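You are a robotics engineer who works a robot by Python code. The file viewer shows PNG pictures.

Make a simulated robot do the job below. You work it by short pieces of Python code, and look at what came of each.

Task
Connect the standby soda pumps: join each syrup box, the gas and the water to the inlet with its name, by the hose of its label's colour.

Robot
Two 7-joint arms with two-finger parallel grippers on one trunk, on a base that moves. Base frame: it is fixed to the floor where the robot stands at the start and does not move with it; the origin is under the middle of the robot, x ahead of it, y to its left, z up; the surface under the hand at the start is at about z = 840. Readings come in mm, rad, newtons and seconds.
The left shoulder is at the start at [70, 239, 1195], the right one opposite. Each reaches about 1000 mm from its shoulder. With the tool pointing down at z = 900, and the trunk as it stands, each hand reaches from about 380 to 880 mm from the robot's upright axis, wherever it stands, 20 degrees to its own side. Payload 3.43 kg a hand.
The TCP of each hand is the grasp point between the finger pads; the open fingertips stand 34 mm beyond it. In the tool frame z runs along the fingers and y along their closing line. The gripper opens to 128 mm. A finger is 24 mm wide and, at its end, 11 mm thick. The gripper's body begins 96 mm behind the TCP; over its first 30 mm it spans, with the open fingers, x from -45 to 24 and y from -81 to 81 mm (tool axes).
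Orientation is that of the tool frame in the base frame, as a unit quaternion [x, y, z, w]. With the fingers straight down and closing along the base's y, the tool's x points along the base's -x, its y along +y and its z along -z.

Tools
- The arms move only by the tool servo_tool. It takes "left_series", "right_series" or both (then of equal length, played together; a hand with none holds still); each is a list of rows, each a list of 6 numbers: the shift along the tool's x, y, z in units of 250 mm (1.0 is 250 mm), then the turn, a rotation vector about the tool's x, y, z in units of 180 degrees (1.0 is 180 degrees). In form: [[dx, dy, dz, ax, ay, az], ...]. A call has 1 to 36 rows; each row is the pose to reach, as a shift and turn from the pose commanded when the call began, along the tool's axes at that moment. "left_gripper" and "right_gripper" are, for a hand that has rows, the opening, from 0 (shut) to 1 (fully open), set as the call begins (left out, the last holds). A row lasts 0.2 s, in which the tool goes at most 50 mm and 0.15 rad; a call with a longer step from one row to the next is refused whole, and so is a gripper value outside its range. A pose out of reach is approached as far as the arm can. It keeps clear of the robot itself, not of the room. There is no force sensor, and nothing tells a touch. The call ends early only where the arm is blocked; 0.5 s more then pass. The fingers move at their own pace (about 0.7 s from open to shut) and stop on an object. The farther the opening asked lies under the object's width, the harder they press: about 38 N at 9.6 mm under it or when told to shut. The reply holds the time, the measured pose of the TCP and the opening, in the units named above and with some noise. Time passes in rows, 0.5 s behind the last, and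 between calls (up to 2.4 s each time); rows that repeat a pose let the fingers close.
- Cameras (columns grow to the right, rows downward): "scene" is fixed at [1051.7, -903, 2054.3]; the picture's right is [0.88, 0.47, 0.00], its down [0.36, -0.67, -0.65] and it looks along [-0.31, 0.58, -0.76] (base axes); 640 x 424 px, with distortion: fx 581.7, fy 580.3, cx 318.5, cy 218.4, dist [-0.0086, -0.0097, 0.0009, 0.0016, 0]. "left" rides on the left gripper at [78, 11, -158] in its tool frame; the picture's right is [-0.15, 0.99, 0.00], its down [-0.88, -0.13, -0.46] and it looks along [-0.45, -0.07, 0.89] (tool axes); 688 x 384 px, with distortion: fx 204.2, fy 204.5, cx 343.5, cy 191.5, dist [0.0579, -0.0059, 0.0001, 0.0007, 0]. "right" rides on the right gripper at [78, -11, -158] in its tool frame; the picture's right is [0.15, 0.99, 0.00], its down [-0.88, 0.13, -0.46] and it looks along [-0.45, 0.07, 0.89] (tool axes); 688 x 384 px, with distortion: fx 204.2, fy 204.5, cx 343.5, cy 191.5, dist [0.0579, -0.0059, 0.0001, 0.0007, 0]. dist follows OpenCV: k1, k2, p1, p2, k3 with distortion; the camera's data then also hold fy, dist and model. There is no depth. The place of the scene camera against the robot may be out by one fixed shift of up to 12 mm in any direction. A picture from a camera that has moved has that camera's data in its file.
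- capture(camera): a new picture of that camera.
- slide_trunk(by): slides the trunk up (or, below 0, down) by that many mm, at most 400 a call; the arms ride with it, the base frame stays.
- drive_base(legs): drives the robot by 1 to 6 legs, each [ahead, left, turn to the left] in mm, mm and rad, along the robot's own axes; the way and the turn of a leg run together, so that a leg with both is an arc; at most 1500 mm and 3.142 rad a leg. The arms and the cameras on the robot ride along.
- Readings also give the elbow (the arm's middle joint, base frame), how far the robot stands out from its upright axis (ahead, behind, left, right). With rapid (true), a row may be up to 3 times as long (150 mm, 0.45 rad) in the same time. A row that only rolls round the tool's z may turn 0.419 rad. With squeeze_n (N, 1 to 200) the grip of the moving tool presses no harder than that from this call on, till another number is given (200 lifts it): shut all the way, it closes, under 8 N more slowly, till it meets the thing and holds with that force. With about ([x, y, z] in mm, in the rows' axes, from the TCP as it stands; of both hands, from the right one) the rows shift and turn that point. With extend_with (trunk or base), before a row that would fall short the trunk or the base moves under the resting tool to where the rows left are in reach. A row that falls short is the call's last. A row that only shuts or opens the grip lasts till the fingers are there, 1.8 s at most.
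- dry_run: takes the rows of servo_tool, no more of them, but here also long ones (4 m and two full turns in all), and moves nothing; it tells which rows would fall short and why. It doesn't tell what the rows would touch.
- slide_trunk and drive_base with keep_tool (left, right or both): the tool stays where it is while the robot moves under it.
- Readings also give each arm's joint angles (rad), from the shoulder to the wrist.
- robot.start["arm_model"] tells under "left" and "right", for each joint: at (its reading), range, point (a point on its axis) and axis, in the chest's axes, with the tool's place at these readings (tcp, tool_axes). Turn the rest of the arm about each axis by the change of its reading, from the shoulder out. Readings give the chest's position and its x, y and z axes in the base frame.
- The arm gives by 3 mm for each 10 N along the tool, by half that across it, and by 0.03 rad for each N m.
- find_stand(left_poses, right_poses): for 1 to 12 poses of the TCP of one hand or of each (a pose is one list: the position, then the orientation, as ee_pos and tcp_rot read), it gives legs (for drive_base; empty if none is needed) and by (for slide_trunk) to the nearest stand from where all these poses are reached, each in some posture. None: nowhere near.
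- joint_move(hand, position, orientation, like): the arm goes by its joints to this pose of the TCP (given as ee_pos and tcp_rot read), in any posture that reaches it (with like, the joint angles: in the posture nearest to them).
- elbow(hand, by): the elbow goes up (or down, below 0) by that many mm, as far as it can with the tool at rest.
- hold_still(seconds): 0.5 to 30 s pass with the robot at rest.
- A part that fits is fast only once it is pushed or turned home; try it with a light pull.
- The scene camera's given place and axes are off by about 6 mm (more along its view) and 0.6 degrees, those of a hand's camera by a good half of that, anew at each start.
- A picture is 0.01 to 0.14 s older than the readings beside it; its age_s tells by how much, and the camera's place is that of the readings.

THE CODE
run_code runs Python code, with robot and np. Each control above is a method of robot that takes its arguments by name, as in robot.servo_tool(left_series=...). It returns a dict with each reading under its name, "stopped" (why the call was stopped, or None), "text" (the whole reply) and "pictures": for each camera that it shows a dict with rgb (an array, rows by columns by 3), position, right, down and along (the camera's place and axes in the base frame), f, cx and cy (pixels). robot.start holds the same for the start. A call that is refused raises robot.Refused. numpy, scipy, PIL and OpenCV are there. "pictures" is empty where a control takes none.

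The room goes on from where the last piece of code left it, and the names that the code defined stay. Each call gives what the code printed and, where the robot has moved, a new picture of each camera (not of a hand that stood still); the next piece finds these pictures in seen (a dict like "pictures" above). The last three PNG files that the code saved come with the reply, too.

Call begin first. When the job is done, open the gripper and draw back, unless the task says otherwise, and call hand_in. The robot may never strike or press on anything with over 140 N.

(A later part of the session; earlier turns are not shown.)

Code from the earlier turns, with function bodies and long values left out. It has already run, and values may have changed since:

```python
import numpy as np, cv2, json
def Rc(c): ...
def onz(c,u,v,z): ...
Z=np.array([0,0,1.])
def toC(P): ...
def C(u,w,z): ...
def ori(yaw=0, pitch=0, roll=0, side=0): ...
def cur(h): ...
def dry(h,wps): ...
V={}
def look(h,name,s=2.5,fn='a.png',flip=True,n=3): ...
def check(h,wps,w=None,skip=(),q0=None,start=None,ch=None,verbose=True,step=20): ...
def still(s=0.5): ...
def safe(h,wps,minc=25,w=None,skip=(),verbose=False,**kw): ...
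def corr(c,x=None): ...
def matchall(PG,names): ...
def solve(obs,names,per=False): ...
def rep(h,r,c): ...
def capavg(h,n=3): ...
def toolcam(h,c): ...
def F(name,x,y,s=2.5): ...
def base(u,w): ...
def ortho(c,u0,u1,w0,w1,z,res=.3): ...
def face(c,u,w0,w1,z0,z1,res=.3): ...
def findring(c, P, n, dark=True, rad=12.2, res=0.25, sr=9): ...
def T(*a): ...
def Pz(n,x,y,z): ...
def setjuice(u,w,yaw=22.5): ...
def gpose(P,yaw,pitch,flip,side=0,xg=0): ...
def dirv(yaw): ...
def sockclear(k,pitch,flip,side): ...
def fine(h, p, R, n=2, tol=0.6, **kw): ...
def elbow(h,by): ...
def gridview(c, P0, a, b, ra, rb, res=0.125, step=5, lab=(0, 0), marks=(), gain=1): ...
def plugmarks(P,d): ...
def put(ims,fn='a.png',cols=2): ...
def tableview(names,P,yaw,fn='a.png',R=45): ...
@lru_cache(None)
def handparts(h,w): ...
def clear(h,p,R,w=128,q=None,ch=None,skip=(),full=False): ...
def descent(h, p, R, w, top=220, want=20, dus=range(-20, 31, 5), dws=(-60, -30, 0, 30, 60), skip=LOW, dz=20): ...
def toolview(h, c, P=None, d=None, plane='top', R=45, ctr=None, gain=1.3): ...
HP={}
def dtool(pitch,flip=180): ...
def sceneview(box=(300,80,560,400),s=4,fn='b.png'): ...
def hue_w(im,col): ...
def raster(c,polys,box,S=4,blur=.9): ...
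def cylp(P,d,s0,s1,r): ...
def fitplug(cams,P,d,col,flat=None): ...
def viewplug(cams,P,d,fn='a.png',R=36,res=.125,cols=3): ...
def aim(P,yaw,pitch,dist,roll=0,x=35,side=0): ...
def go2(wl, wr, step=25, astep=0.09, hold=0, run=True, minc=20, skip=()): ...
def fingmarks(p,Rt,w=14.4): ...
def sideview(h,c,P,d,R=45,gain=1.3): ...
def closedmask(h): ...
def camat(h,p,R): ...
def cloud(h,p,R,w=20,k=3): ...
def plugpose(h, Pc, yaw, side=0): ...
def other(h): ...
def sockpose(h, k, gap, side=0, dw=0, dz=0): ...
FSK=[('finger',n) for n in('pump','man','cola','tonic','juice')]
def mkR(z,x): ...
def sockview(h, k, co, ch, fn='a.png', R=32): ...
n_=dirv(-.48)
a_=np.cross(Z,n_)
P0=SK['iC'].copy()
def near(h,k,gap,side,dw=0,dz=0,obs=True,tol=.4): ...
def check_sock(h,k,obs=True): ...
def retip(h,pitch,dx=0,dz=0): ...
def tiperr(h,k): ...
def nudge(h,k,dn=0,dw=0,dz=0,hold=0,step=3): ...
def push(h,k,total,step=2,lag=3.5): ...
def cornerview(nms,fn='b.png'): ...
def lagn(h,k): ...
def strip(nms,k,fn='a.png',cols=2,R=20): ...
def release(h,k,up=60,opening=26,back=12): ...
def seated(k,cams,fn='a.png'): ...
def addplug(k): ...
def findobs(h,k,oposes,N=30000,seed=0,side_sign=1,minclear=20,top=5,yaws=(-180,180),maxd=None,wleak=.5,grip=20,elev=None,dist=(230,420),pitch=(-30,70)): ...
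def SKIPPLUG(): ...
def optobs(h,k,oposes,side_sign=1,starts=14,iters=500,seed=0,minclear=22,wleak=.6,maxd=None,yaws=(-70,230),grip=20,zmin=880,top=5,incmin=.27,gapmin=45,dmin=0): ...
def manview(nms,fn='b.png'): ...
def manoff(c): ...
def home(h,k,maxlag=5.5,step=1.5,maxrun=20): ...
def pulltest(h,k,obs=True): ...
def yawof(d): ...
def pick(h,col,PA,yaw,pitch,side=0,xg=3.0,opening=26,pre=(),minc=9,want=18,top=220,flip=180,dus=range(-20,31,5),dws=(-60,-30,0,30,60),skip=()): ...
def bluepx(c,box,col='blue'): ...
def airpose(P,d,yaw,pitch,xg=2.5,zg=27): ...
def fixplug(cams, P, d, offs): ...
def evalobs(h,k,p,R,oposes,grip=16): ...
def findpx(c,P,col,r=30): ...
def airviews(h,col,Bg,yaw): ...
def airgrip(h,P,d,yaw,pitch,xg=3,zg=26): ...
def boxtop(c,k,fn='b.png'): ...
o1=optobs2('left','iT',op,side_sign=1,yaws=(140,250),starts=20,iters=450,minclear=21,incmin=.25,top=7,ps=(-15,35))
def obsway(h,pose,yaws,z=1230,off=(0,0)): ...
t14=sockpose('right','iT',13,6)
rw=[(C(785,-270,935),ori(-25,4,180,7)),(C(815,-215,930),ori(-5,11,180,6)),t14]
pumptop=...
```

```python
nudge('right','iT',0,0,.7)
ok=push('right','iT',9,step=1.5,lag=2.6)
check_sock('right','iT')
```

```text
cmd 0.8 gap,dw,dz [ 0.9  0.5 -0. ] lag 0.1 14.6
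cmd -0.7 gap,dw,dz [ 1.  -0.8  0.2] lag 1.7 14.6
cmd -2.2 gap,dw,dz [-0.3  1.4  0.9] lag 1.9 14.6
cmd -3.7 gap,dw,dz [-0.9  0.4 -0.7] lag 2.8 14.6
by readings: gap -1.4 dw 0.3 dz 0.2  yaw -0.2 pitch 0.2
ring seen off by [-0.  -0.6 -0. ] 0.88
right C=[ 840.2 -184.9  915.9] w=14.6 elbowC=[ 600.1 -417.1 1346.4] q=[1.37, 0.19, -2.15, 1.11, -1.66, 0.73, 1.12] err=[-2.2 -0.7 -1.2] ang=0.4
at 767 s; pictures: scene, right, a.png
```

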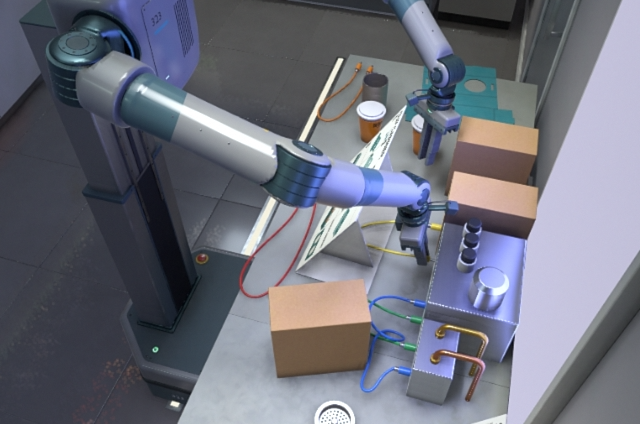

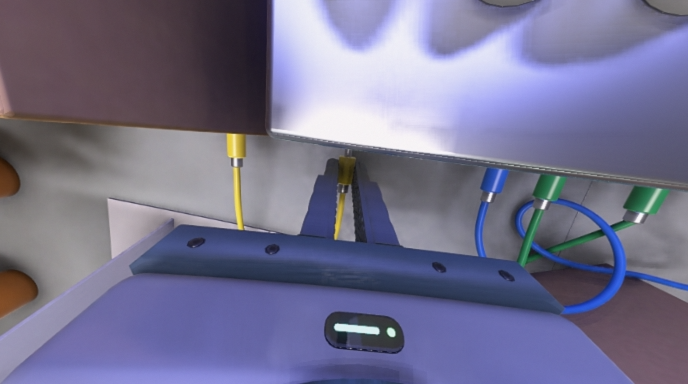

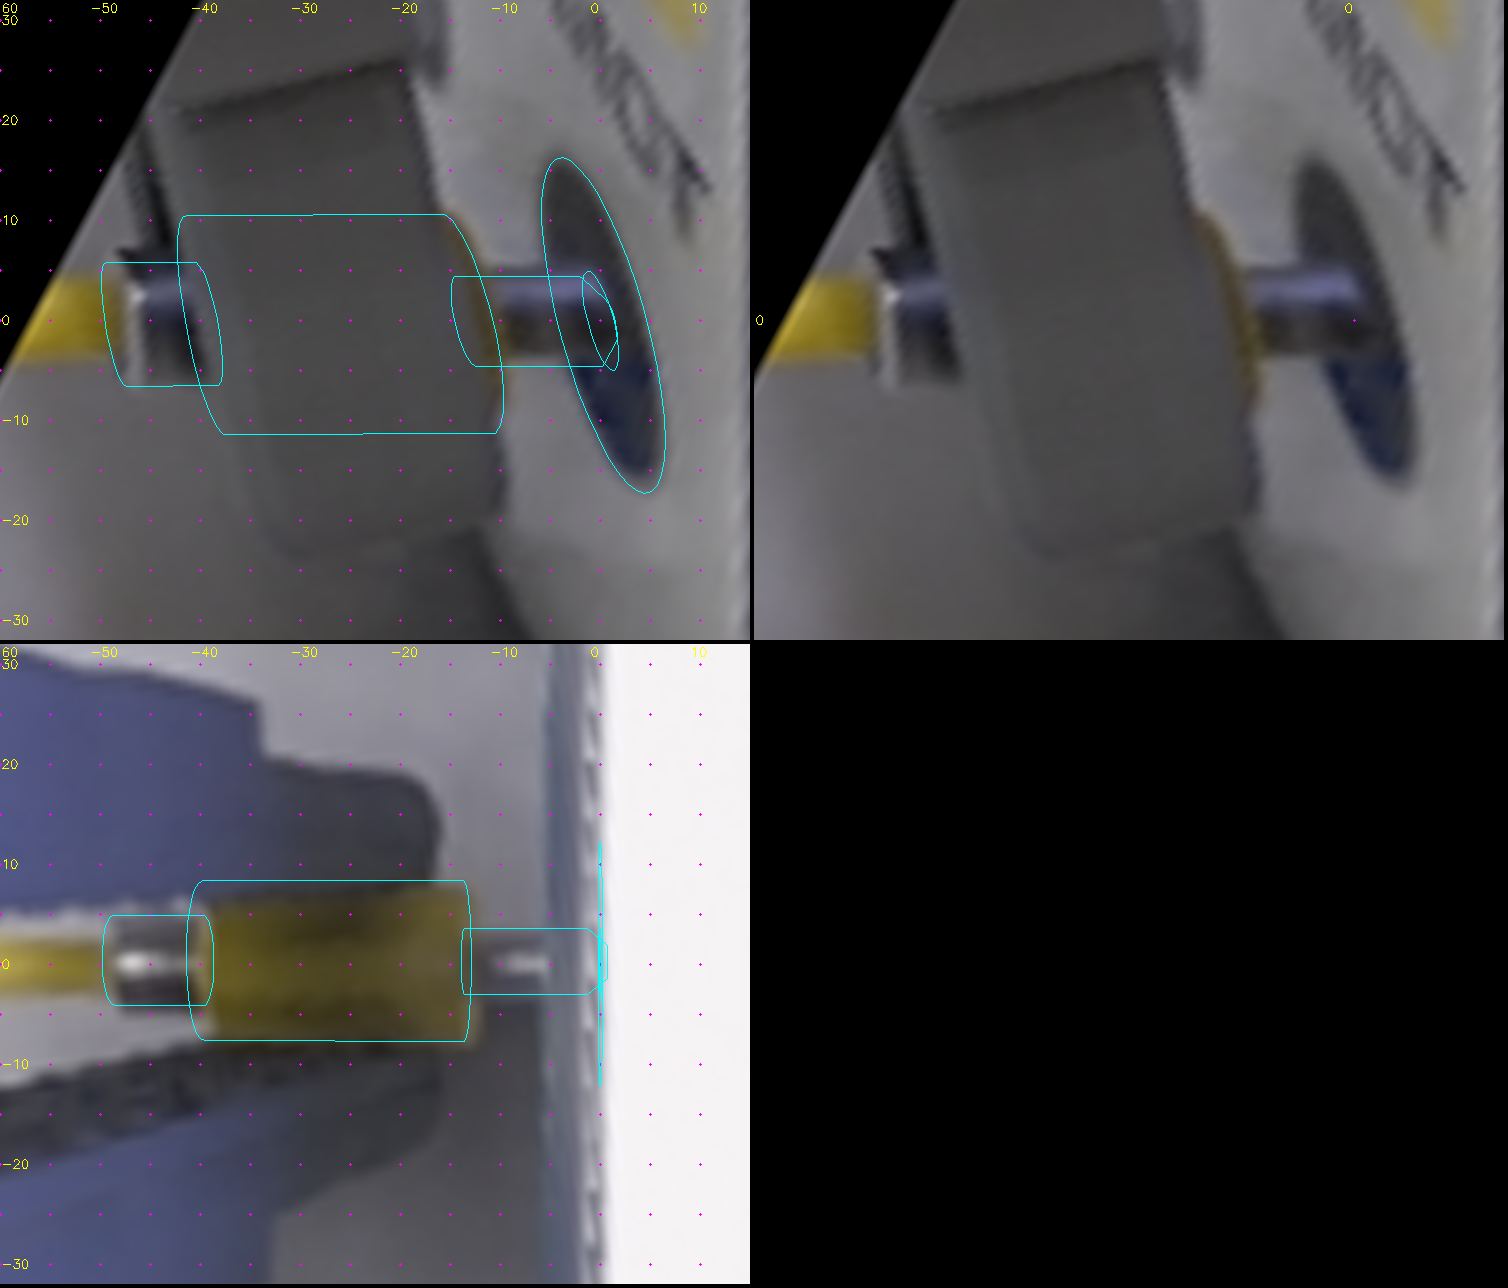

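```python
for i in range(3):
    nudge('right','iT',1.0,0,-.2 if i==0 else 0,hold=1);print(tiperr('right','iT'),round(lagn('right','iT'),1))
    if lagn('right','iT')>3.4: break
check_sock('right','iT')
```

```text
[-2.   0.3  0.3] 2.1
[-2.7  0.8 -0.1] 2.4
[-3.1  0.7 -0.1] 3.0
by readings: gap -2.5 dw 0.7 dz 0.4  yaw -0.2 pitch 0.1
ring seen off by [-0.  -0.8 -0.4] 0.86
right C=[ 842.4 -184.7  916.6] w=14.6 elbowC=[ 603.1 -416.1 1343. ] q=[1.37, 0.18, -2.14, 1.1, -1.65, 0.73, 1.1] err=[-3.  -0.4 -0.3] ang=0.4
at 768 s; pictures: scene, a.png
```

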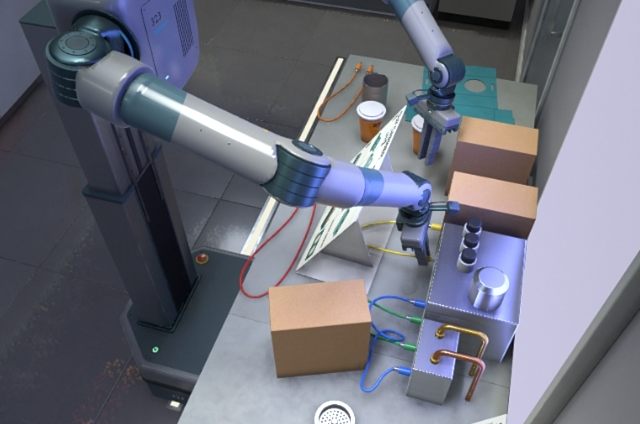

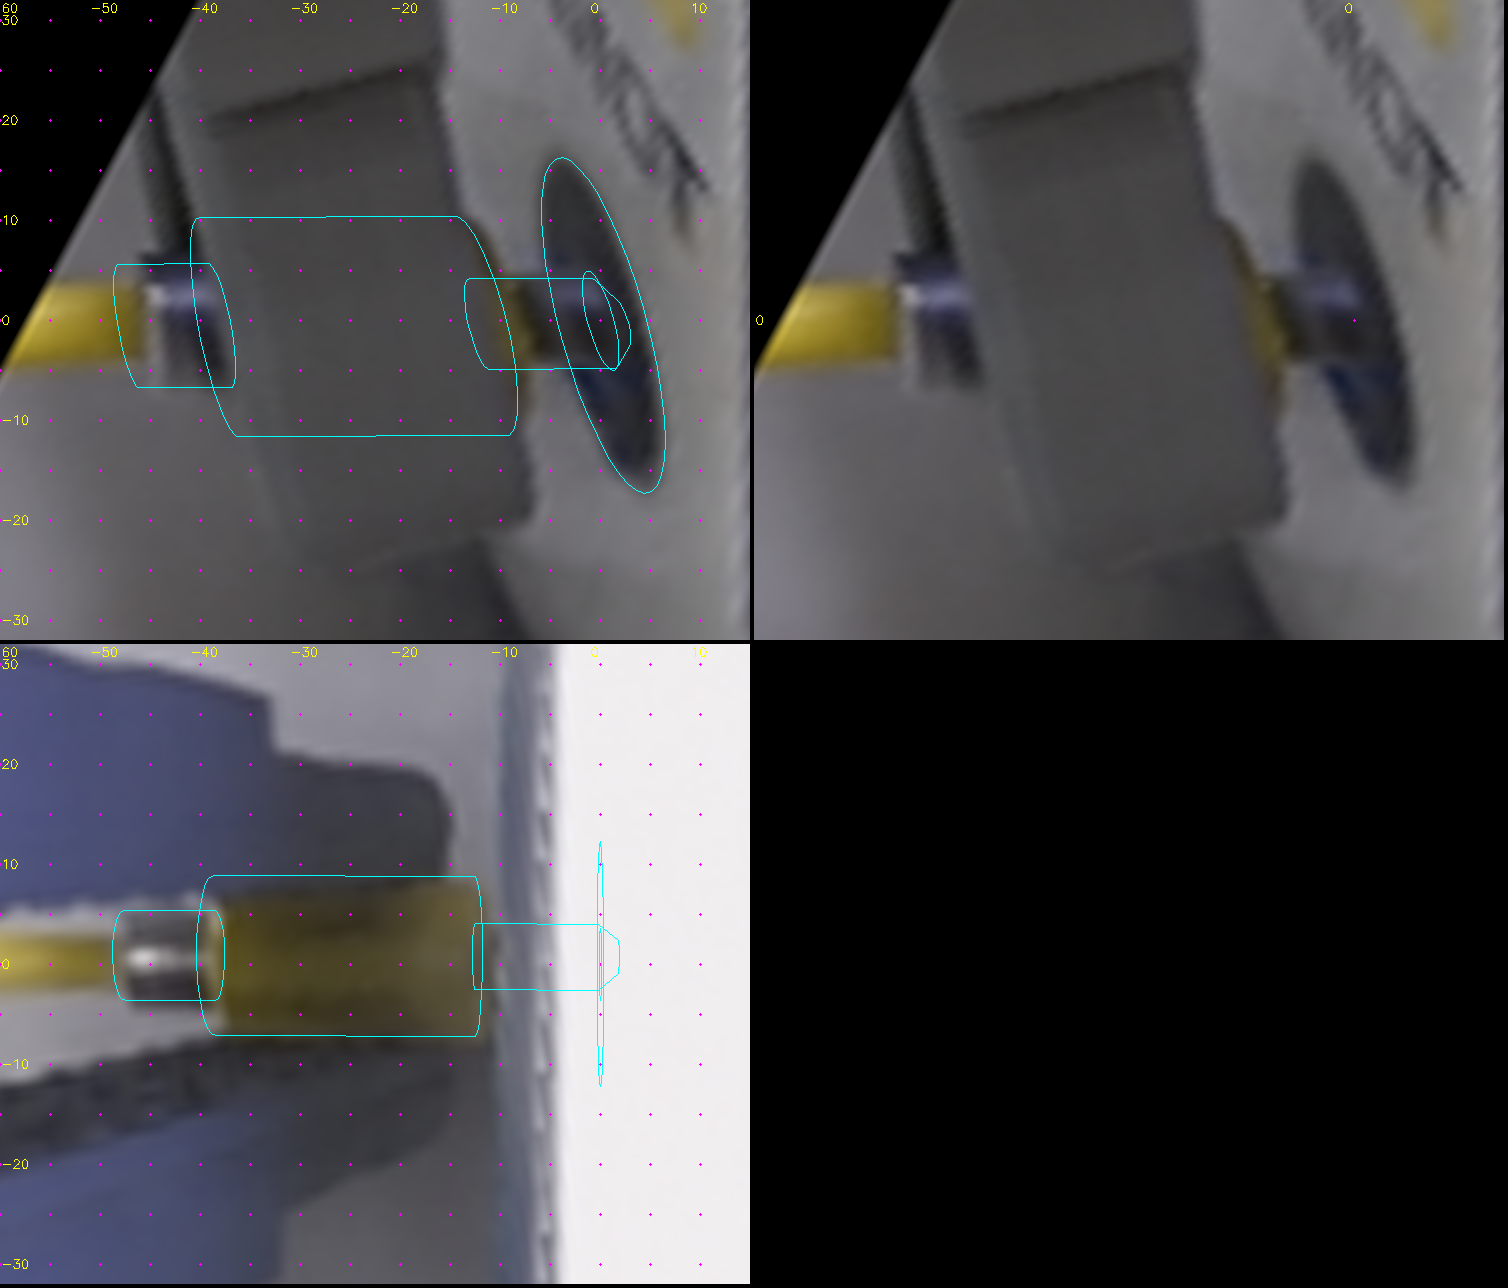

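```python
home('right','iT',maxlag=6.5,maxrun=17);check_sock('right','iT')
```

```text
gap,dw,dz [-4.   1.4 -0.5] lag 3.4
gap,dw,dz [-7.2  1.4  1.2] lag 1.7
gap,dw,dz [-8.   0.9 -0.6] lag 2.4
gap,dw,dz [-9.4  0.5  0.3] lag 2.5
gap,dw,dz [-8.7  0.7  0.2] lag 4.6
gap,dw,dz [-9.3 -0.4 -0.4] lag 5.5
gap,dw,dz [-12.    0.5  -0.7] lag 4.4
gap,dw,dz [-14.5  -0.   -0.3] lag 3.4
gap,dw,dz [-14.4   0.3   0.1] lag 4.8
gap,dw,dz [-14.4   0.4   0.1] lag 6.3
gap,dw,dz [-14.4   0.3   0.1] lag 7.7
by readings: gap -13.6 dw 0.5 dz 0.2  yaw -0.2 pitch -0.7
ring seen off by [0.  5.5 6.6] 0.57
right C=[ 854.2 -185.1  917.3] w=14.6 elbowC=[ 599.2 -409.1 1335.4] q=[1.35, 0.16, -2.11, 1.01, -1.59, 0.76, 1.0] err=[-7.8 -0.7  0.4] ang=0.8
at 774 s; pictures: scene, right, a.png
```

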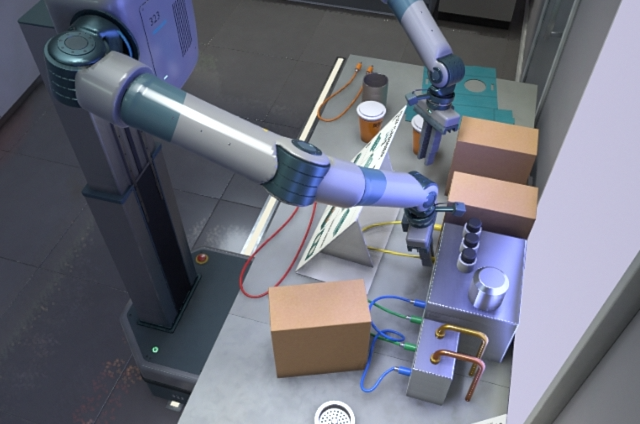

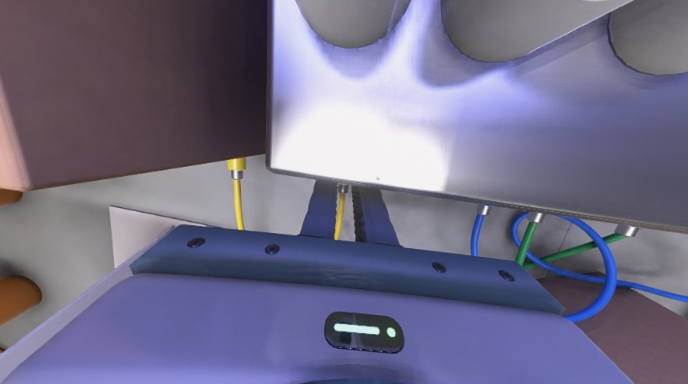

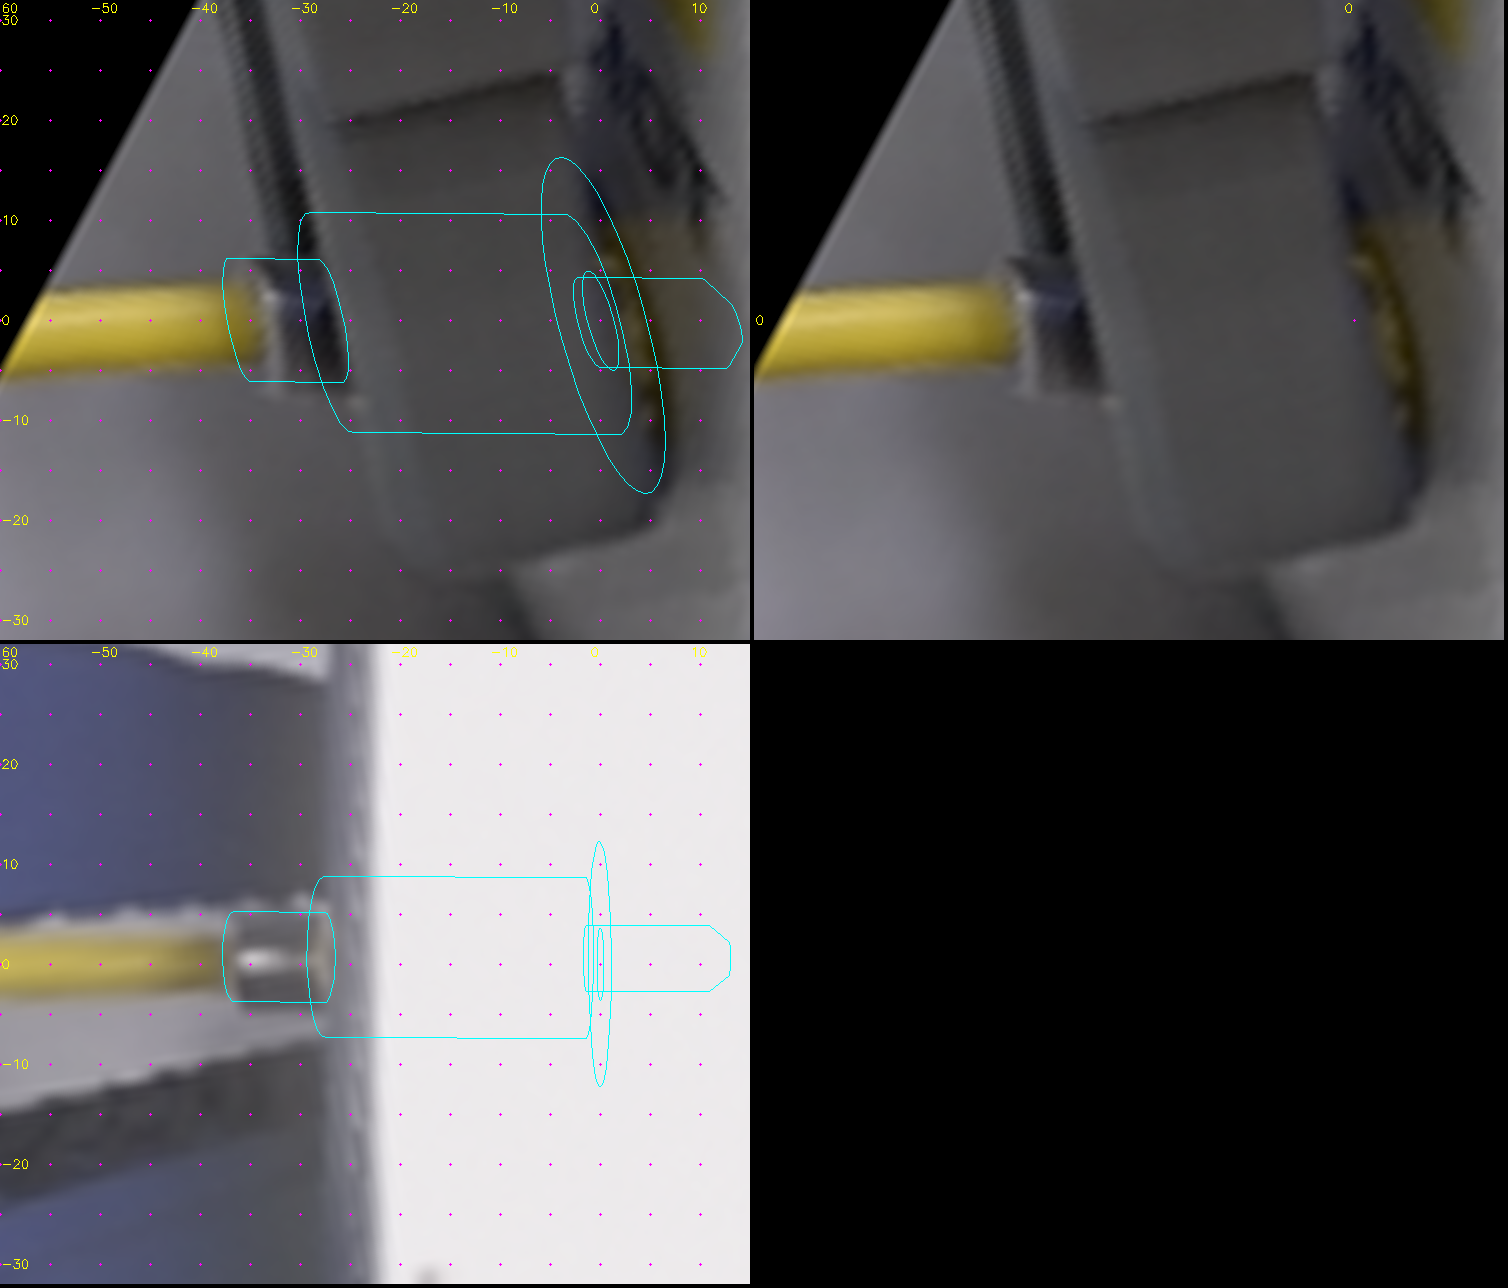

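```python
pulltest('right','iT');release('right','iT',up=60,back=10);addplug('iT');still()
c1=look('left','s1',fn='c.png');c2=look('right','s2',fn=None);seated('iT',[c1,c2])
```

```text
pull: moved 0.0 lag -2.0
back [-14.4   0.5   0.2] 1.192757058444688
right C=[ 828.1 -191.5  976. ] w=26.5 elbowC=[ 606.9 -443.7 1399.2] q=[1.5, 0.25, -2.16, 1.32, -1.7, 0.77, 1.24] err=[-0.8 -1.2  0.9] ang=0.6
view off the face by 20 deg
view off the face by 2 deg
at 780 s; pictures: scene, right, b.png, c.png, a.png
```

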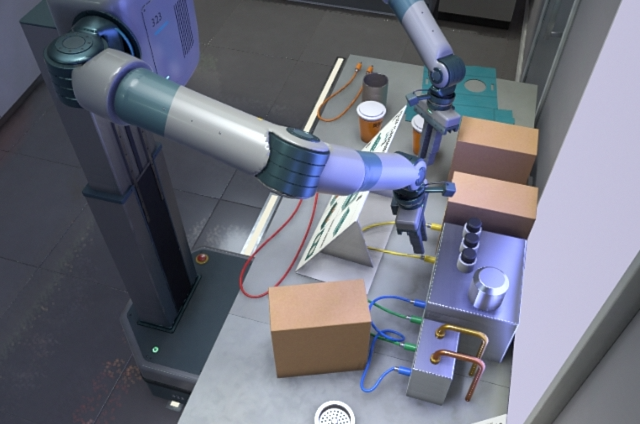

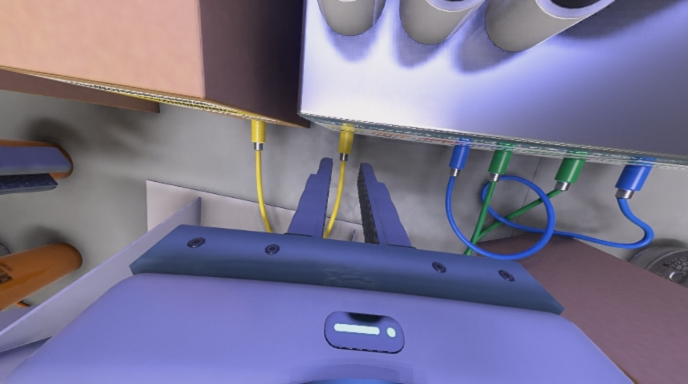

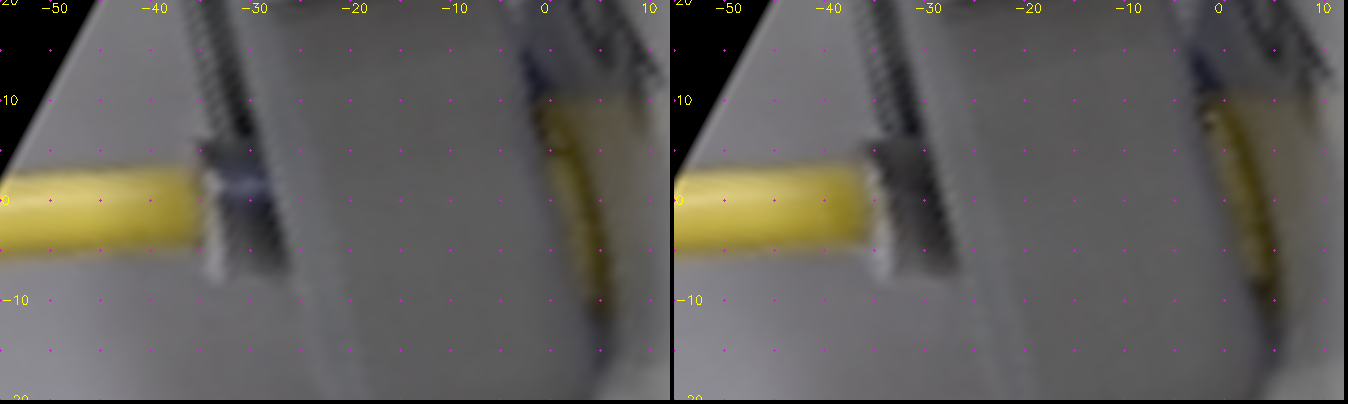

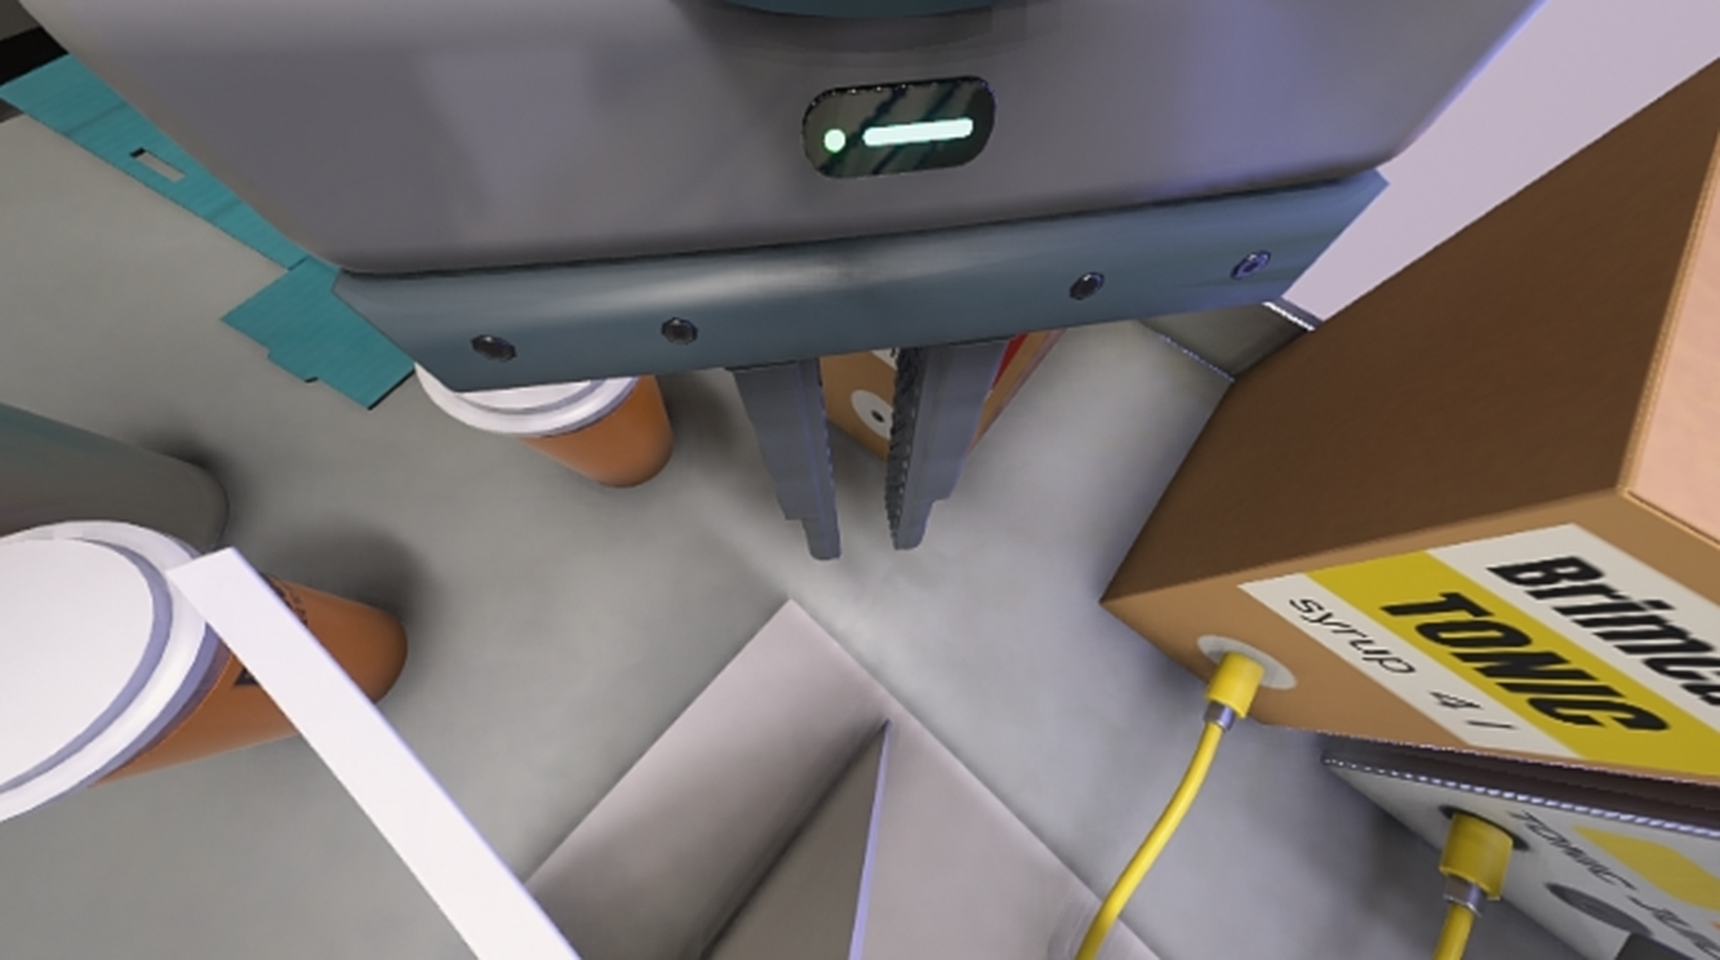

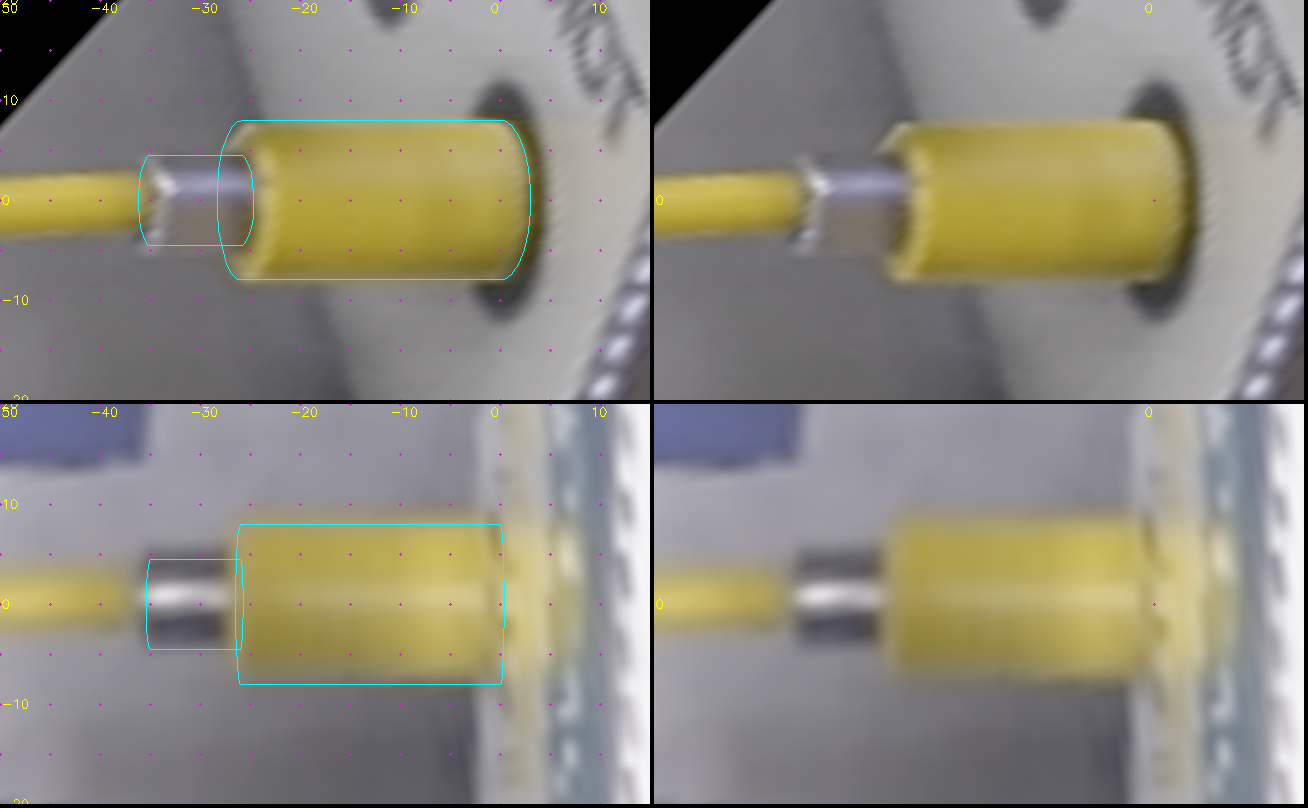

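```python
p,R=cur('right');safe('right',[(p+C(-3,-5,120),R),(C(815,-230,1250),ori(0,10,180))],minc=20)
p,R=cur('left');safe('left',[(p+C(3,0,60),R),(p+C(3,0,270),R)],minc=20)
lw=[(C(680,250,1280),ori(150,8,180)),(C(560,330,1250),ori(90,8,180))]
safe('left',lw,grip=26/128)
PRn,PRf=C(476,25,848),C(514,25,848)
v1=aim(PRf,0,35,150,180,x=60);v2=aim(PRf,90,10,170,180,x=5)
rw=[(C(600,-150,1280),ori(30,10,180)),(v2[0]+120*Z,v2[1]),v2]
check('right',rw);dry('right',rw)
print(toC(v1[0]),clear('right',*v1,26))
safe('right',rw);still();look('right','ra');
```

```text
right C=[ 812.  -230.6 1248.8] w=26.5 elbowC=[ 572.  -498.1 1579.9] q=[1.94, 0.38, -2.05, 1.57, -1.39, 1.17, 1.12] err=[-3.  -0.6 -1.2] ang=0.6
left C=[ 797.   112.4 1248.9] w=20.4 elbowC=[ 530.6  344.7 1534.9] q=[1.86, 0.64, -1.96, 1.44, 1.97, -1.32, 1.49] err=[-2.8 -1.   3. ] ang=0.1
left C=[ 557.1  329.9 1250.3] w=26.2 elbowC=[ 298.2  521.3 1490.3] q=[1.97, 1.34, -1.92, 2.19, 1.57, -1.65, -0.74] err=[-2.9 -0.1  0.3] ang=0.5
   [ 600. -150. 1280.] (91.2, 'finger', 'sign') ikerr 0.000 [2.06, 0.37, -1.94, 2.16, -1.44, 1.12, 1.21]
   [ 514.    -9.4 1134.5] (106.0, 'finger', 'sign') ikerr 0.000 [1.77, 0.01, -1.99, 2.05, -1.68, 0.95, 0.49]
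   [ 514.    -9.4 1014.5] (67.4, 'forearm', 'sign') ikerr 0.000 [1.56, -0.04, -2.15, 1.93, -1.91, 0.88, 0.54]
every row is in reach
[378.8  25.  936.5] (73.8, 'finger', 'table')
right C=[ 514.    -7.2 1013.5] w=26.5 elbowC=[ 611.7 -319.1 1428.3] q=[1.57, -0.04, -2.16, 1.93, -1.93, 0.87, 0.56] err=[ 0.   2.2 -1. ] ang=0.4
at 795 s; pictures: scene, right, left, a.png
```

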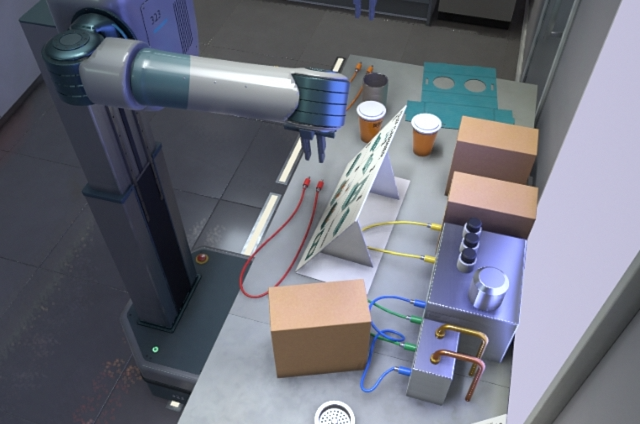

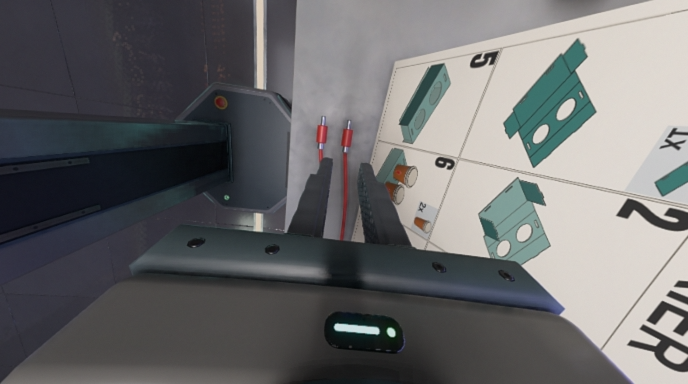

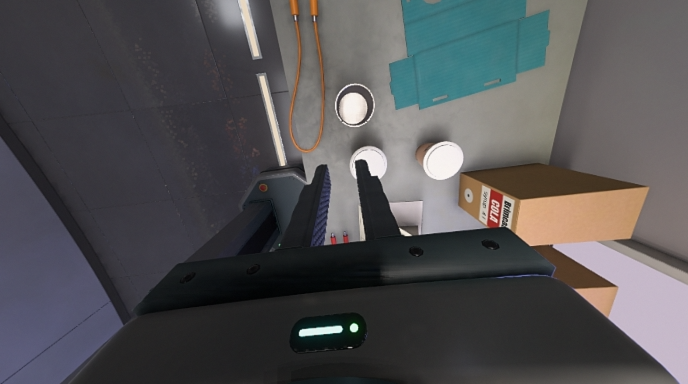

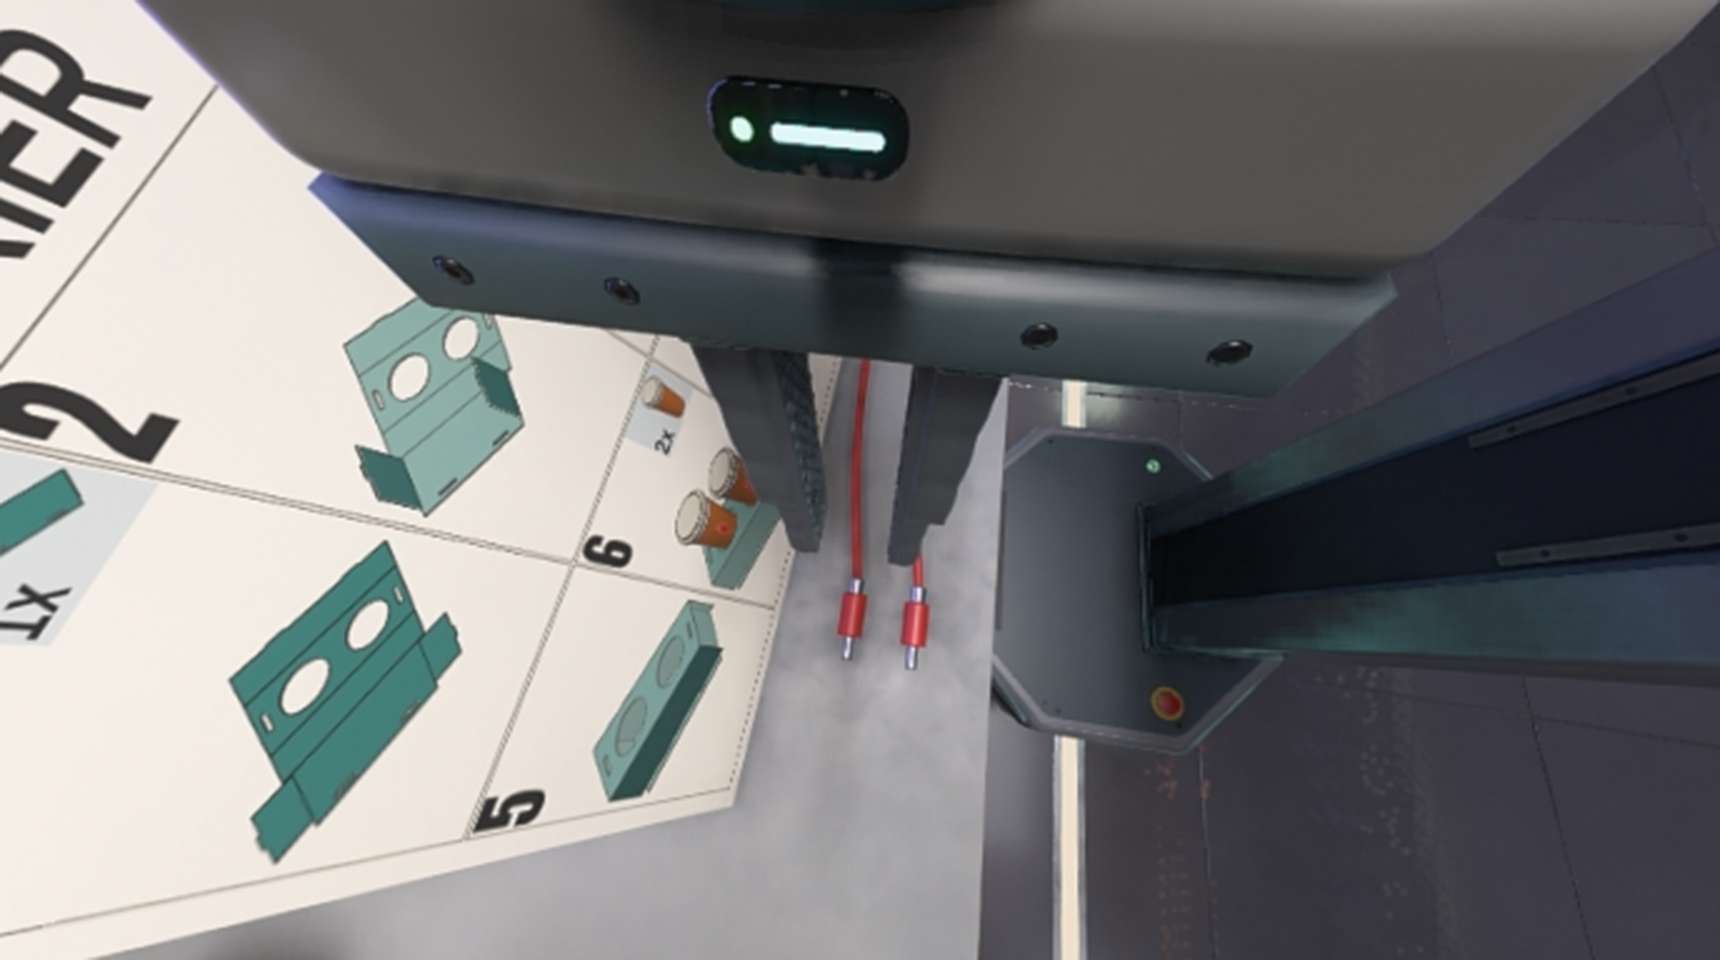

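```python
v3=(C(405,-15,890),ori(90,10,180,-24))
check('right',[v3]);r=dry('right',[v3])
if 'every row' in r['text'] and safe('right',v3,minc=20,step=20):
    still();look('right','rb',fn='b.png')
    Pf=onz(*F('ra',852,615),849);Pn=onz(*F('ra',915,624),849)
    Pf,df=fitplug([V['ra'],V['rb']],Pf,dirv(88),'red');Pn,dn=fitplug([V['ra'],V['rb']],Pn,dirv(88),'red')
    for P_,d_ in((Pf,df),(Pn,dn)): print(toC(P_),round(yawof(d_),1),'tilt',round(np.degrees(np.arcsin(d_[2])),1))
    viewplug([V['ra'],V['rb']],Pf,df);viewplug([V['ra'],V['rb']],Pn,dn,'c.png')
```

```text
[405. -15. 890.] (22.8, 'finger', 'table') ikerr 0.000 [1.08, -0.18, -2.33, 1.99, -2.72, 1.49, 0.97]
every row is in reach
right C=[405.  -12.8 888.6] w=26.5 elbowC=[ 542.2 -264.  1227.6] q=[1.07, -0.18, -2.33, 1.98, -2.72, 1.51, 0.96] err=[-0.   2.2 -1.4] ang=0.4
[517.7  26.2 849.5] 90.1 tilt 0.3
[477.9  26.5 849.8] 90.5 tilt 0.4
at 798 s; pictures: scene, right, b.png, a.png, c.png
```

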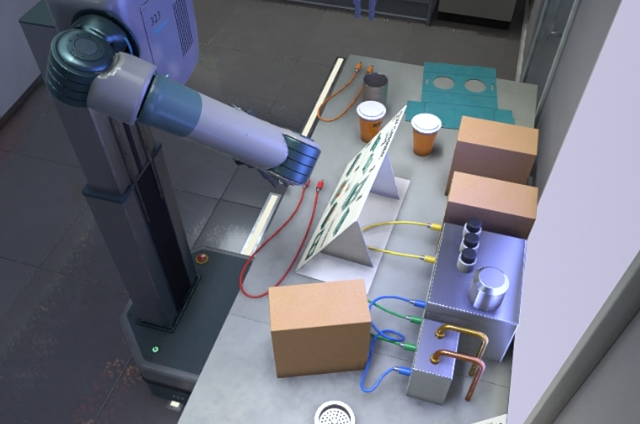

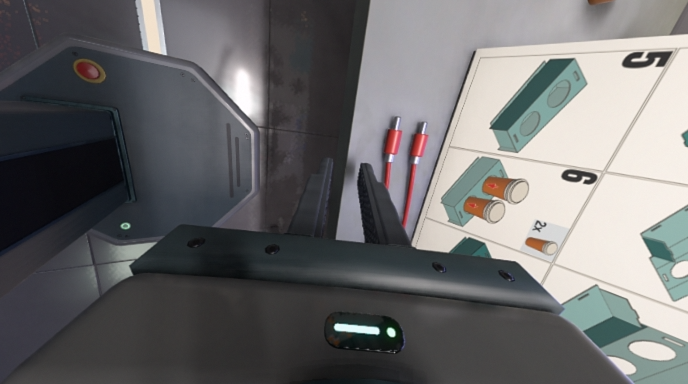

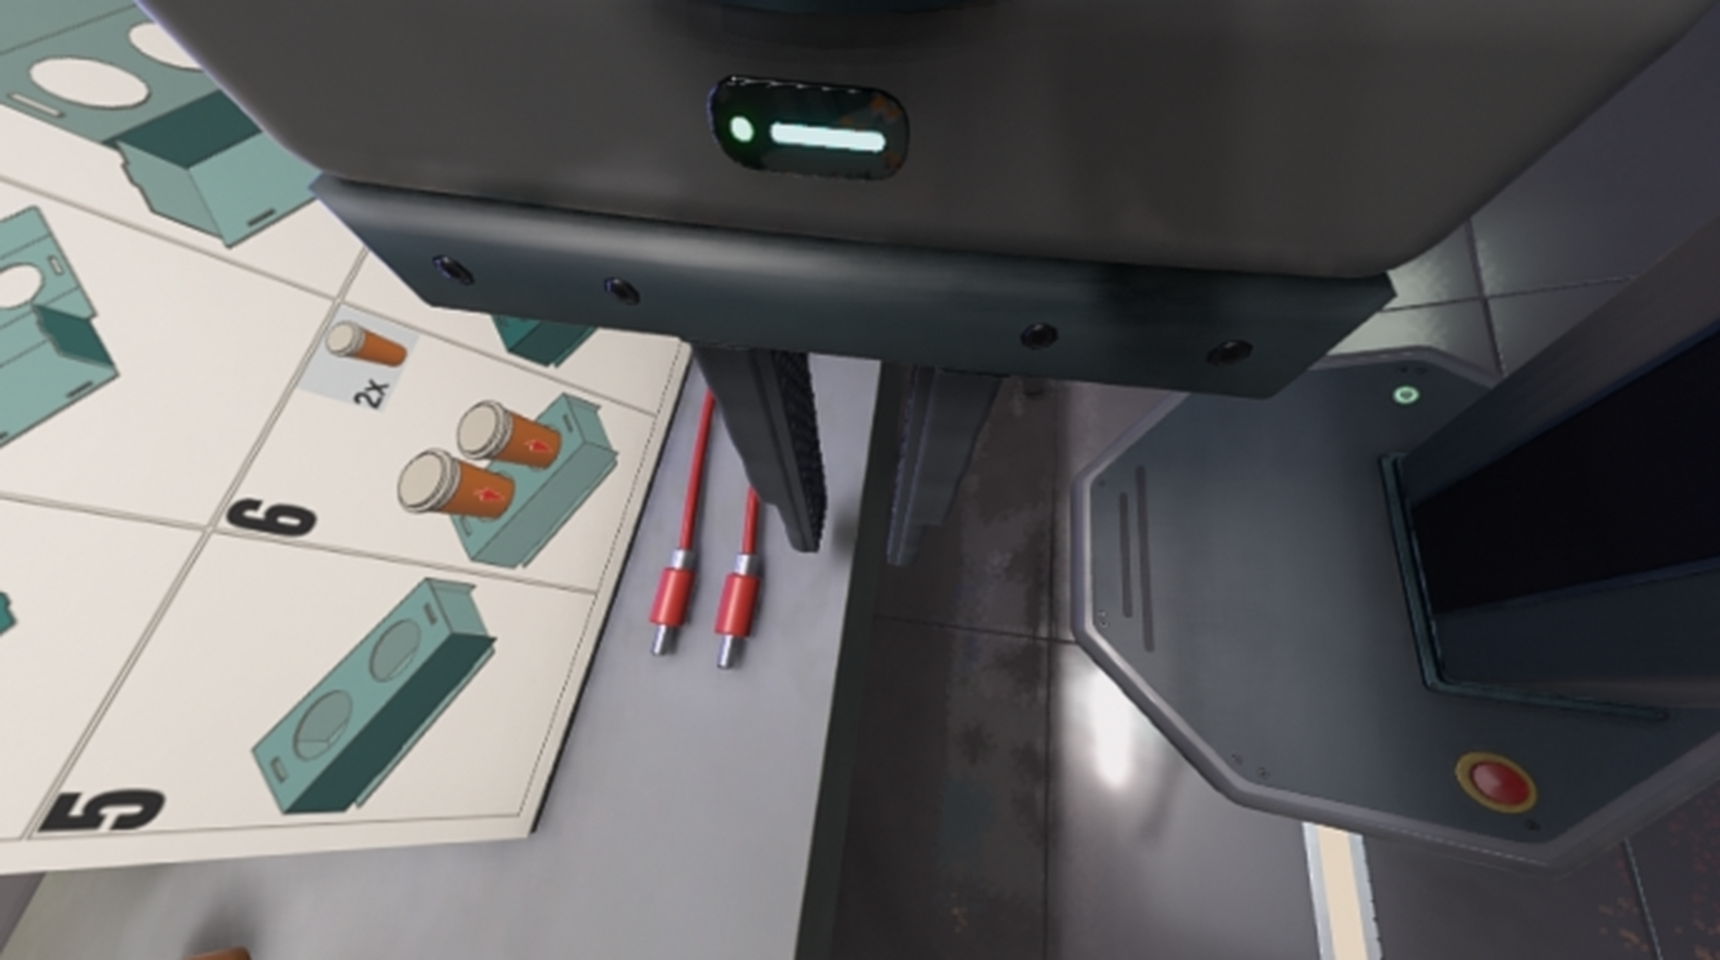

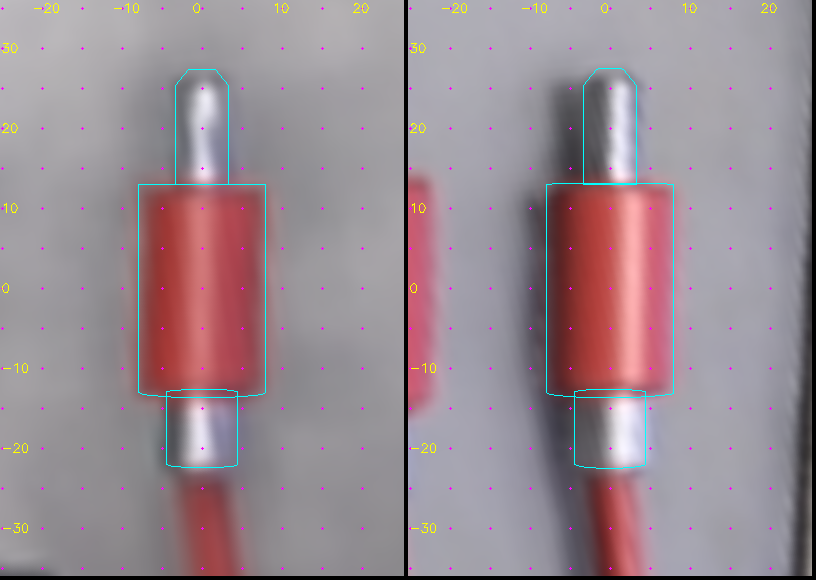

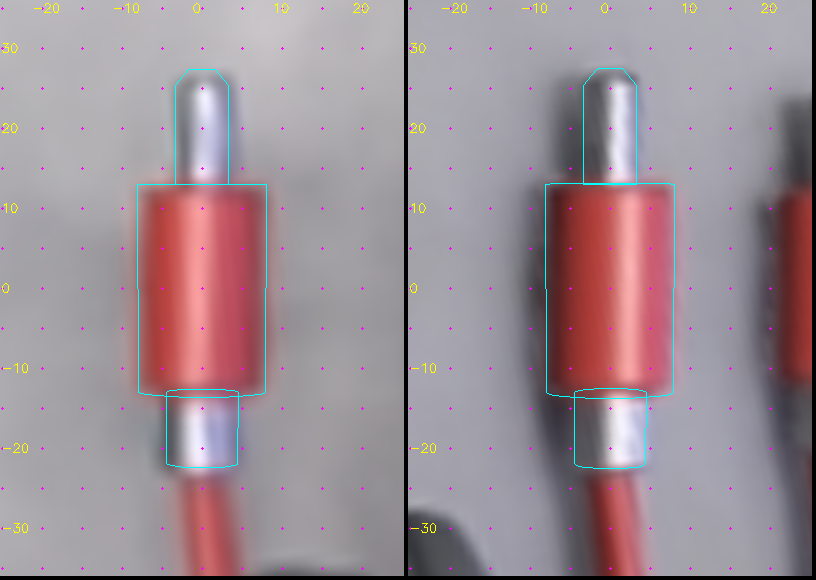

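```python
p,R=cur('right');safe('right',[(p+C(20,0,80),R),(C(505,0,1010),ori(90,13,180))],minc=20)
ZG=28.7
wp=pick('right','red',Pf,90,13,side=0,xg=3.5,top=120,dus=range(-10,6,5),dws=(0,))
viewplug([V['pk'],V['pk2']],V['pk2']['tcp'][0]+V['pk2']['tcp'][1]@HP['right'][0],dirv(90),'b.png')
```

```text
right C=[ 506.7    3.7 1008.7] w=26.5 elbowC=[ 604.  -354.5 1348.4] q=[1.38, 0.05, -1.97, 1.95, -2.04, 1.07, 0.48] err=[ 1.7  3.7 -1.3] ang=0.4
right C=[517.4  14.8 996.1] w=26.5 elbowC=[ 601.4 -345.4 1340.9] q=[1.35, 0.03, -1.97, 1.87, -2.02, 1.05, 0.43] err=[-0.3 -1.5 -0.6] ang=0.3
right C=[516.6  12.8 901.9] w=26.5 elbowC=[ 577.2 -338.5 1278.8] q=[1.21, 0.01, -2.06, 1.7, -2.13, 0.95, 0.36] err=[-1.1 -3.5  0.2] ang=0.3
refit [-0.2 -1.   0. ] 0.21996395647063594
right C=[518.4  16.4 875.7] w=26.5 elbowC=[ 573.7 -332.3 1266.5] q=[1.17, -0.01, -2.09, 1.63, -2.13, 0.92, 0.34] err=[ 0.7 -0.2 -1. ] ang=0.1
right C=[518.8  16.7 875.7] w=14.4 elbowC=[ 575.  -331.1 1267.8] q=[1.17, -0.01, -2.09, 1.63, -2.13, 0.92, 0.34] err=[ 1.1  0.1 -1. ] ang=0.3
[array([ 2.8, -0. , 27.7]), array([1. , 0. , 0.2])]
at 807 s; pictures: scene, right, a.png, b.png
```

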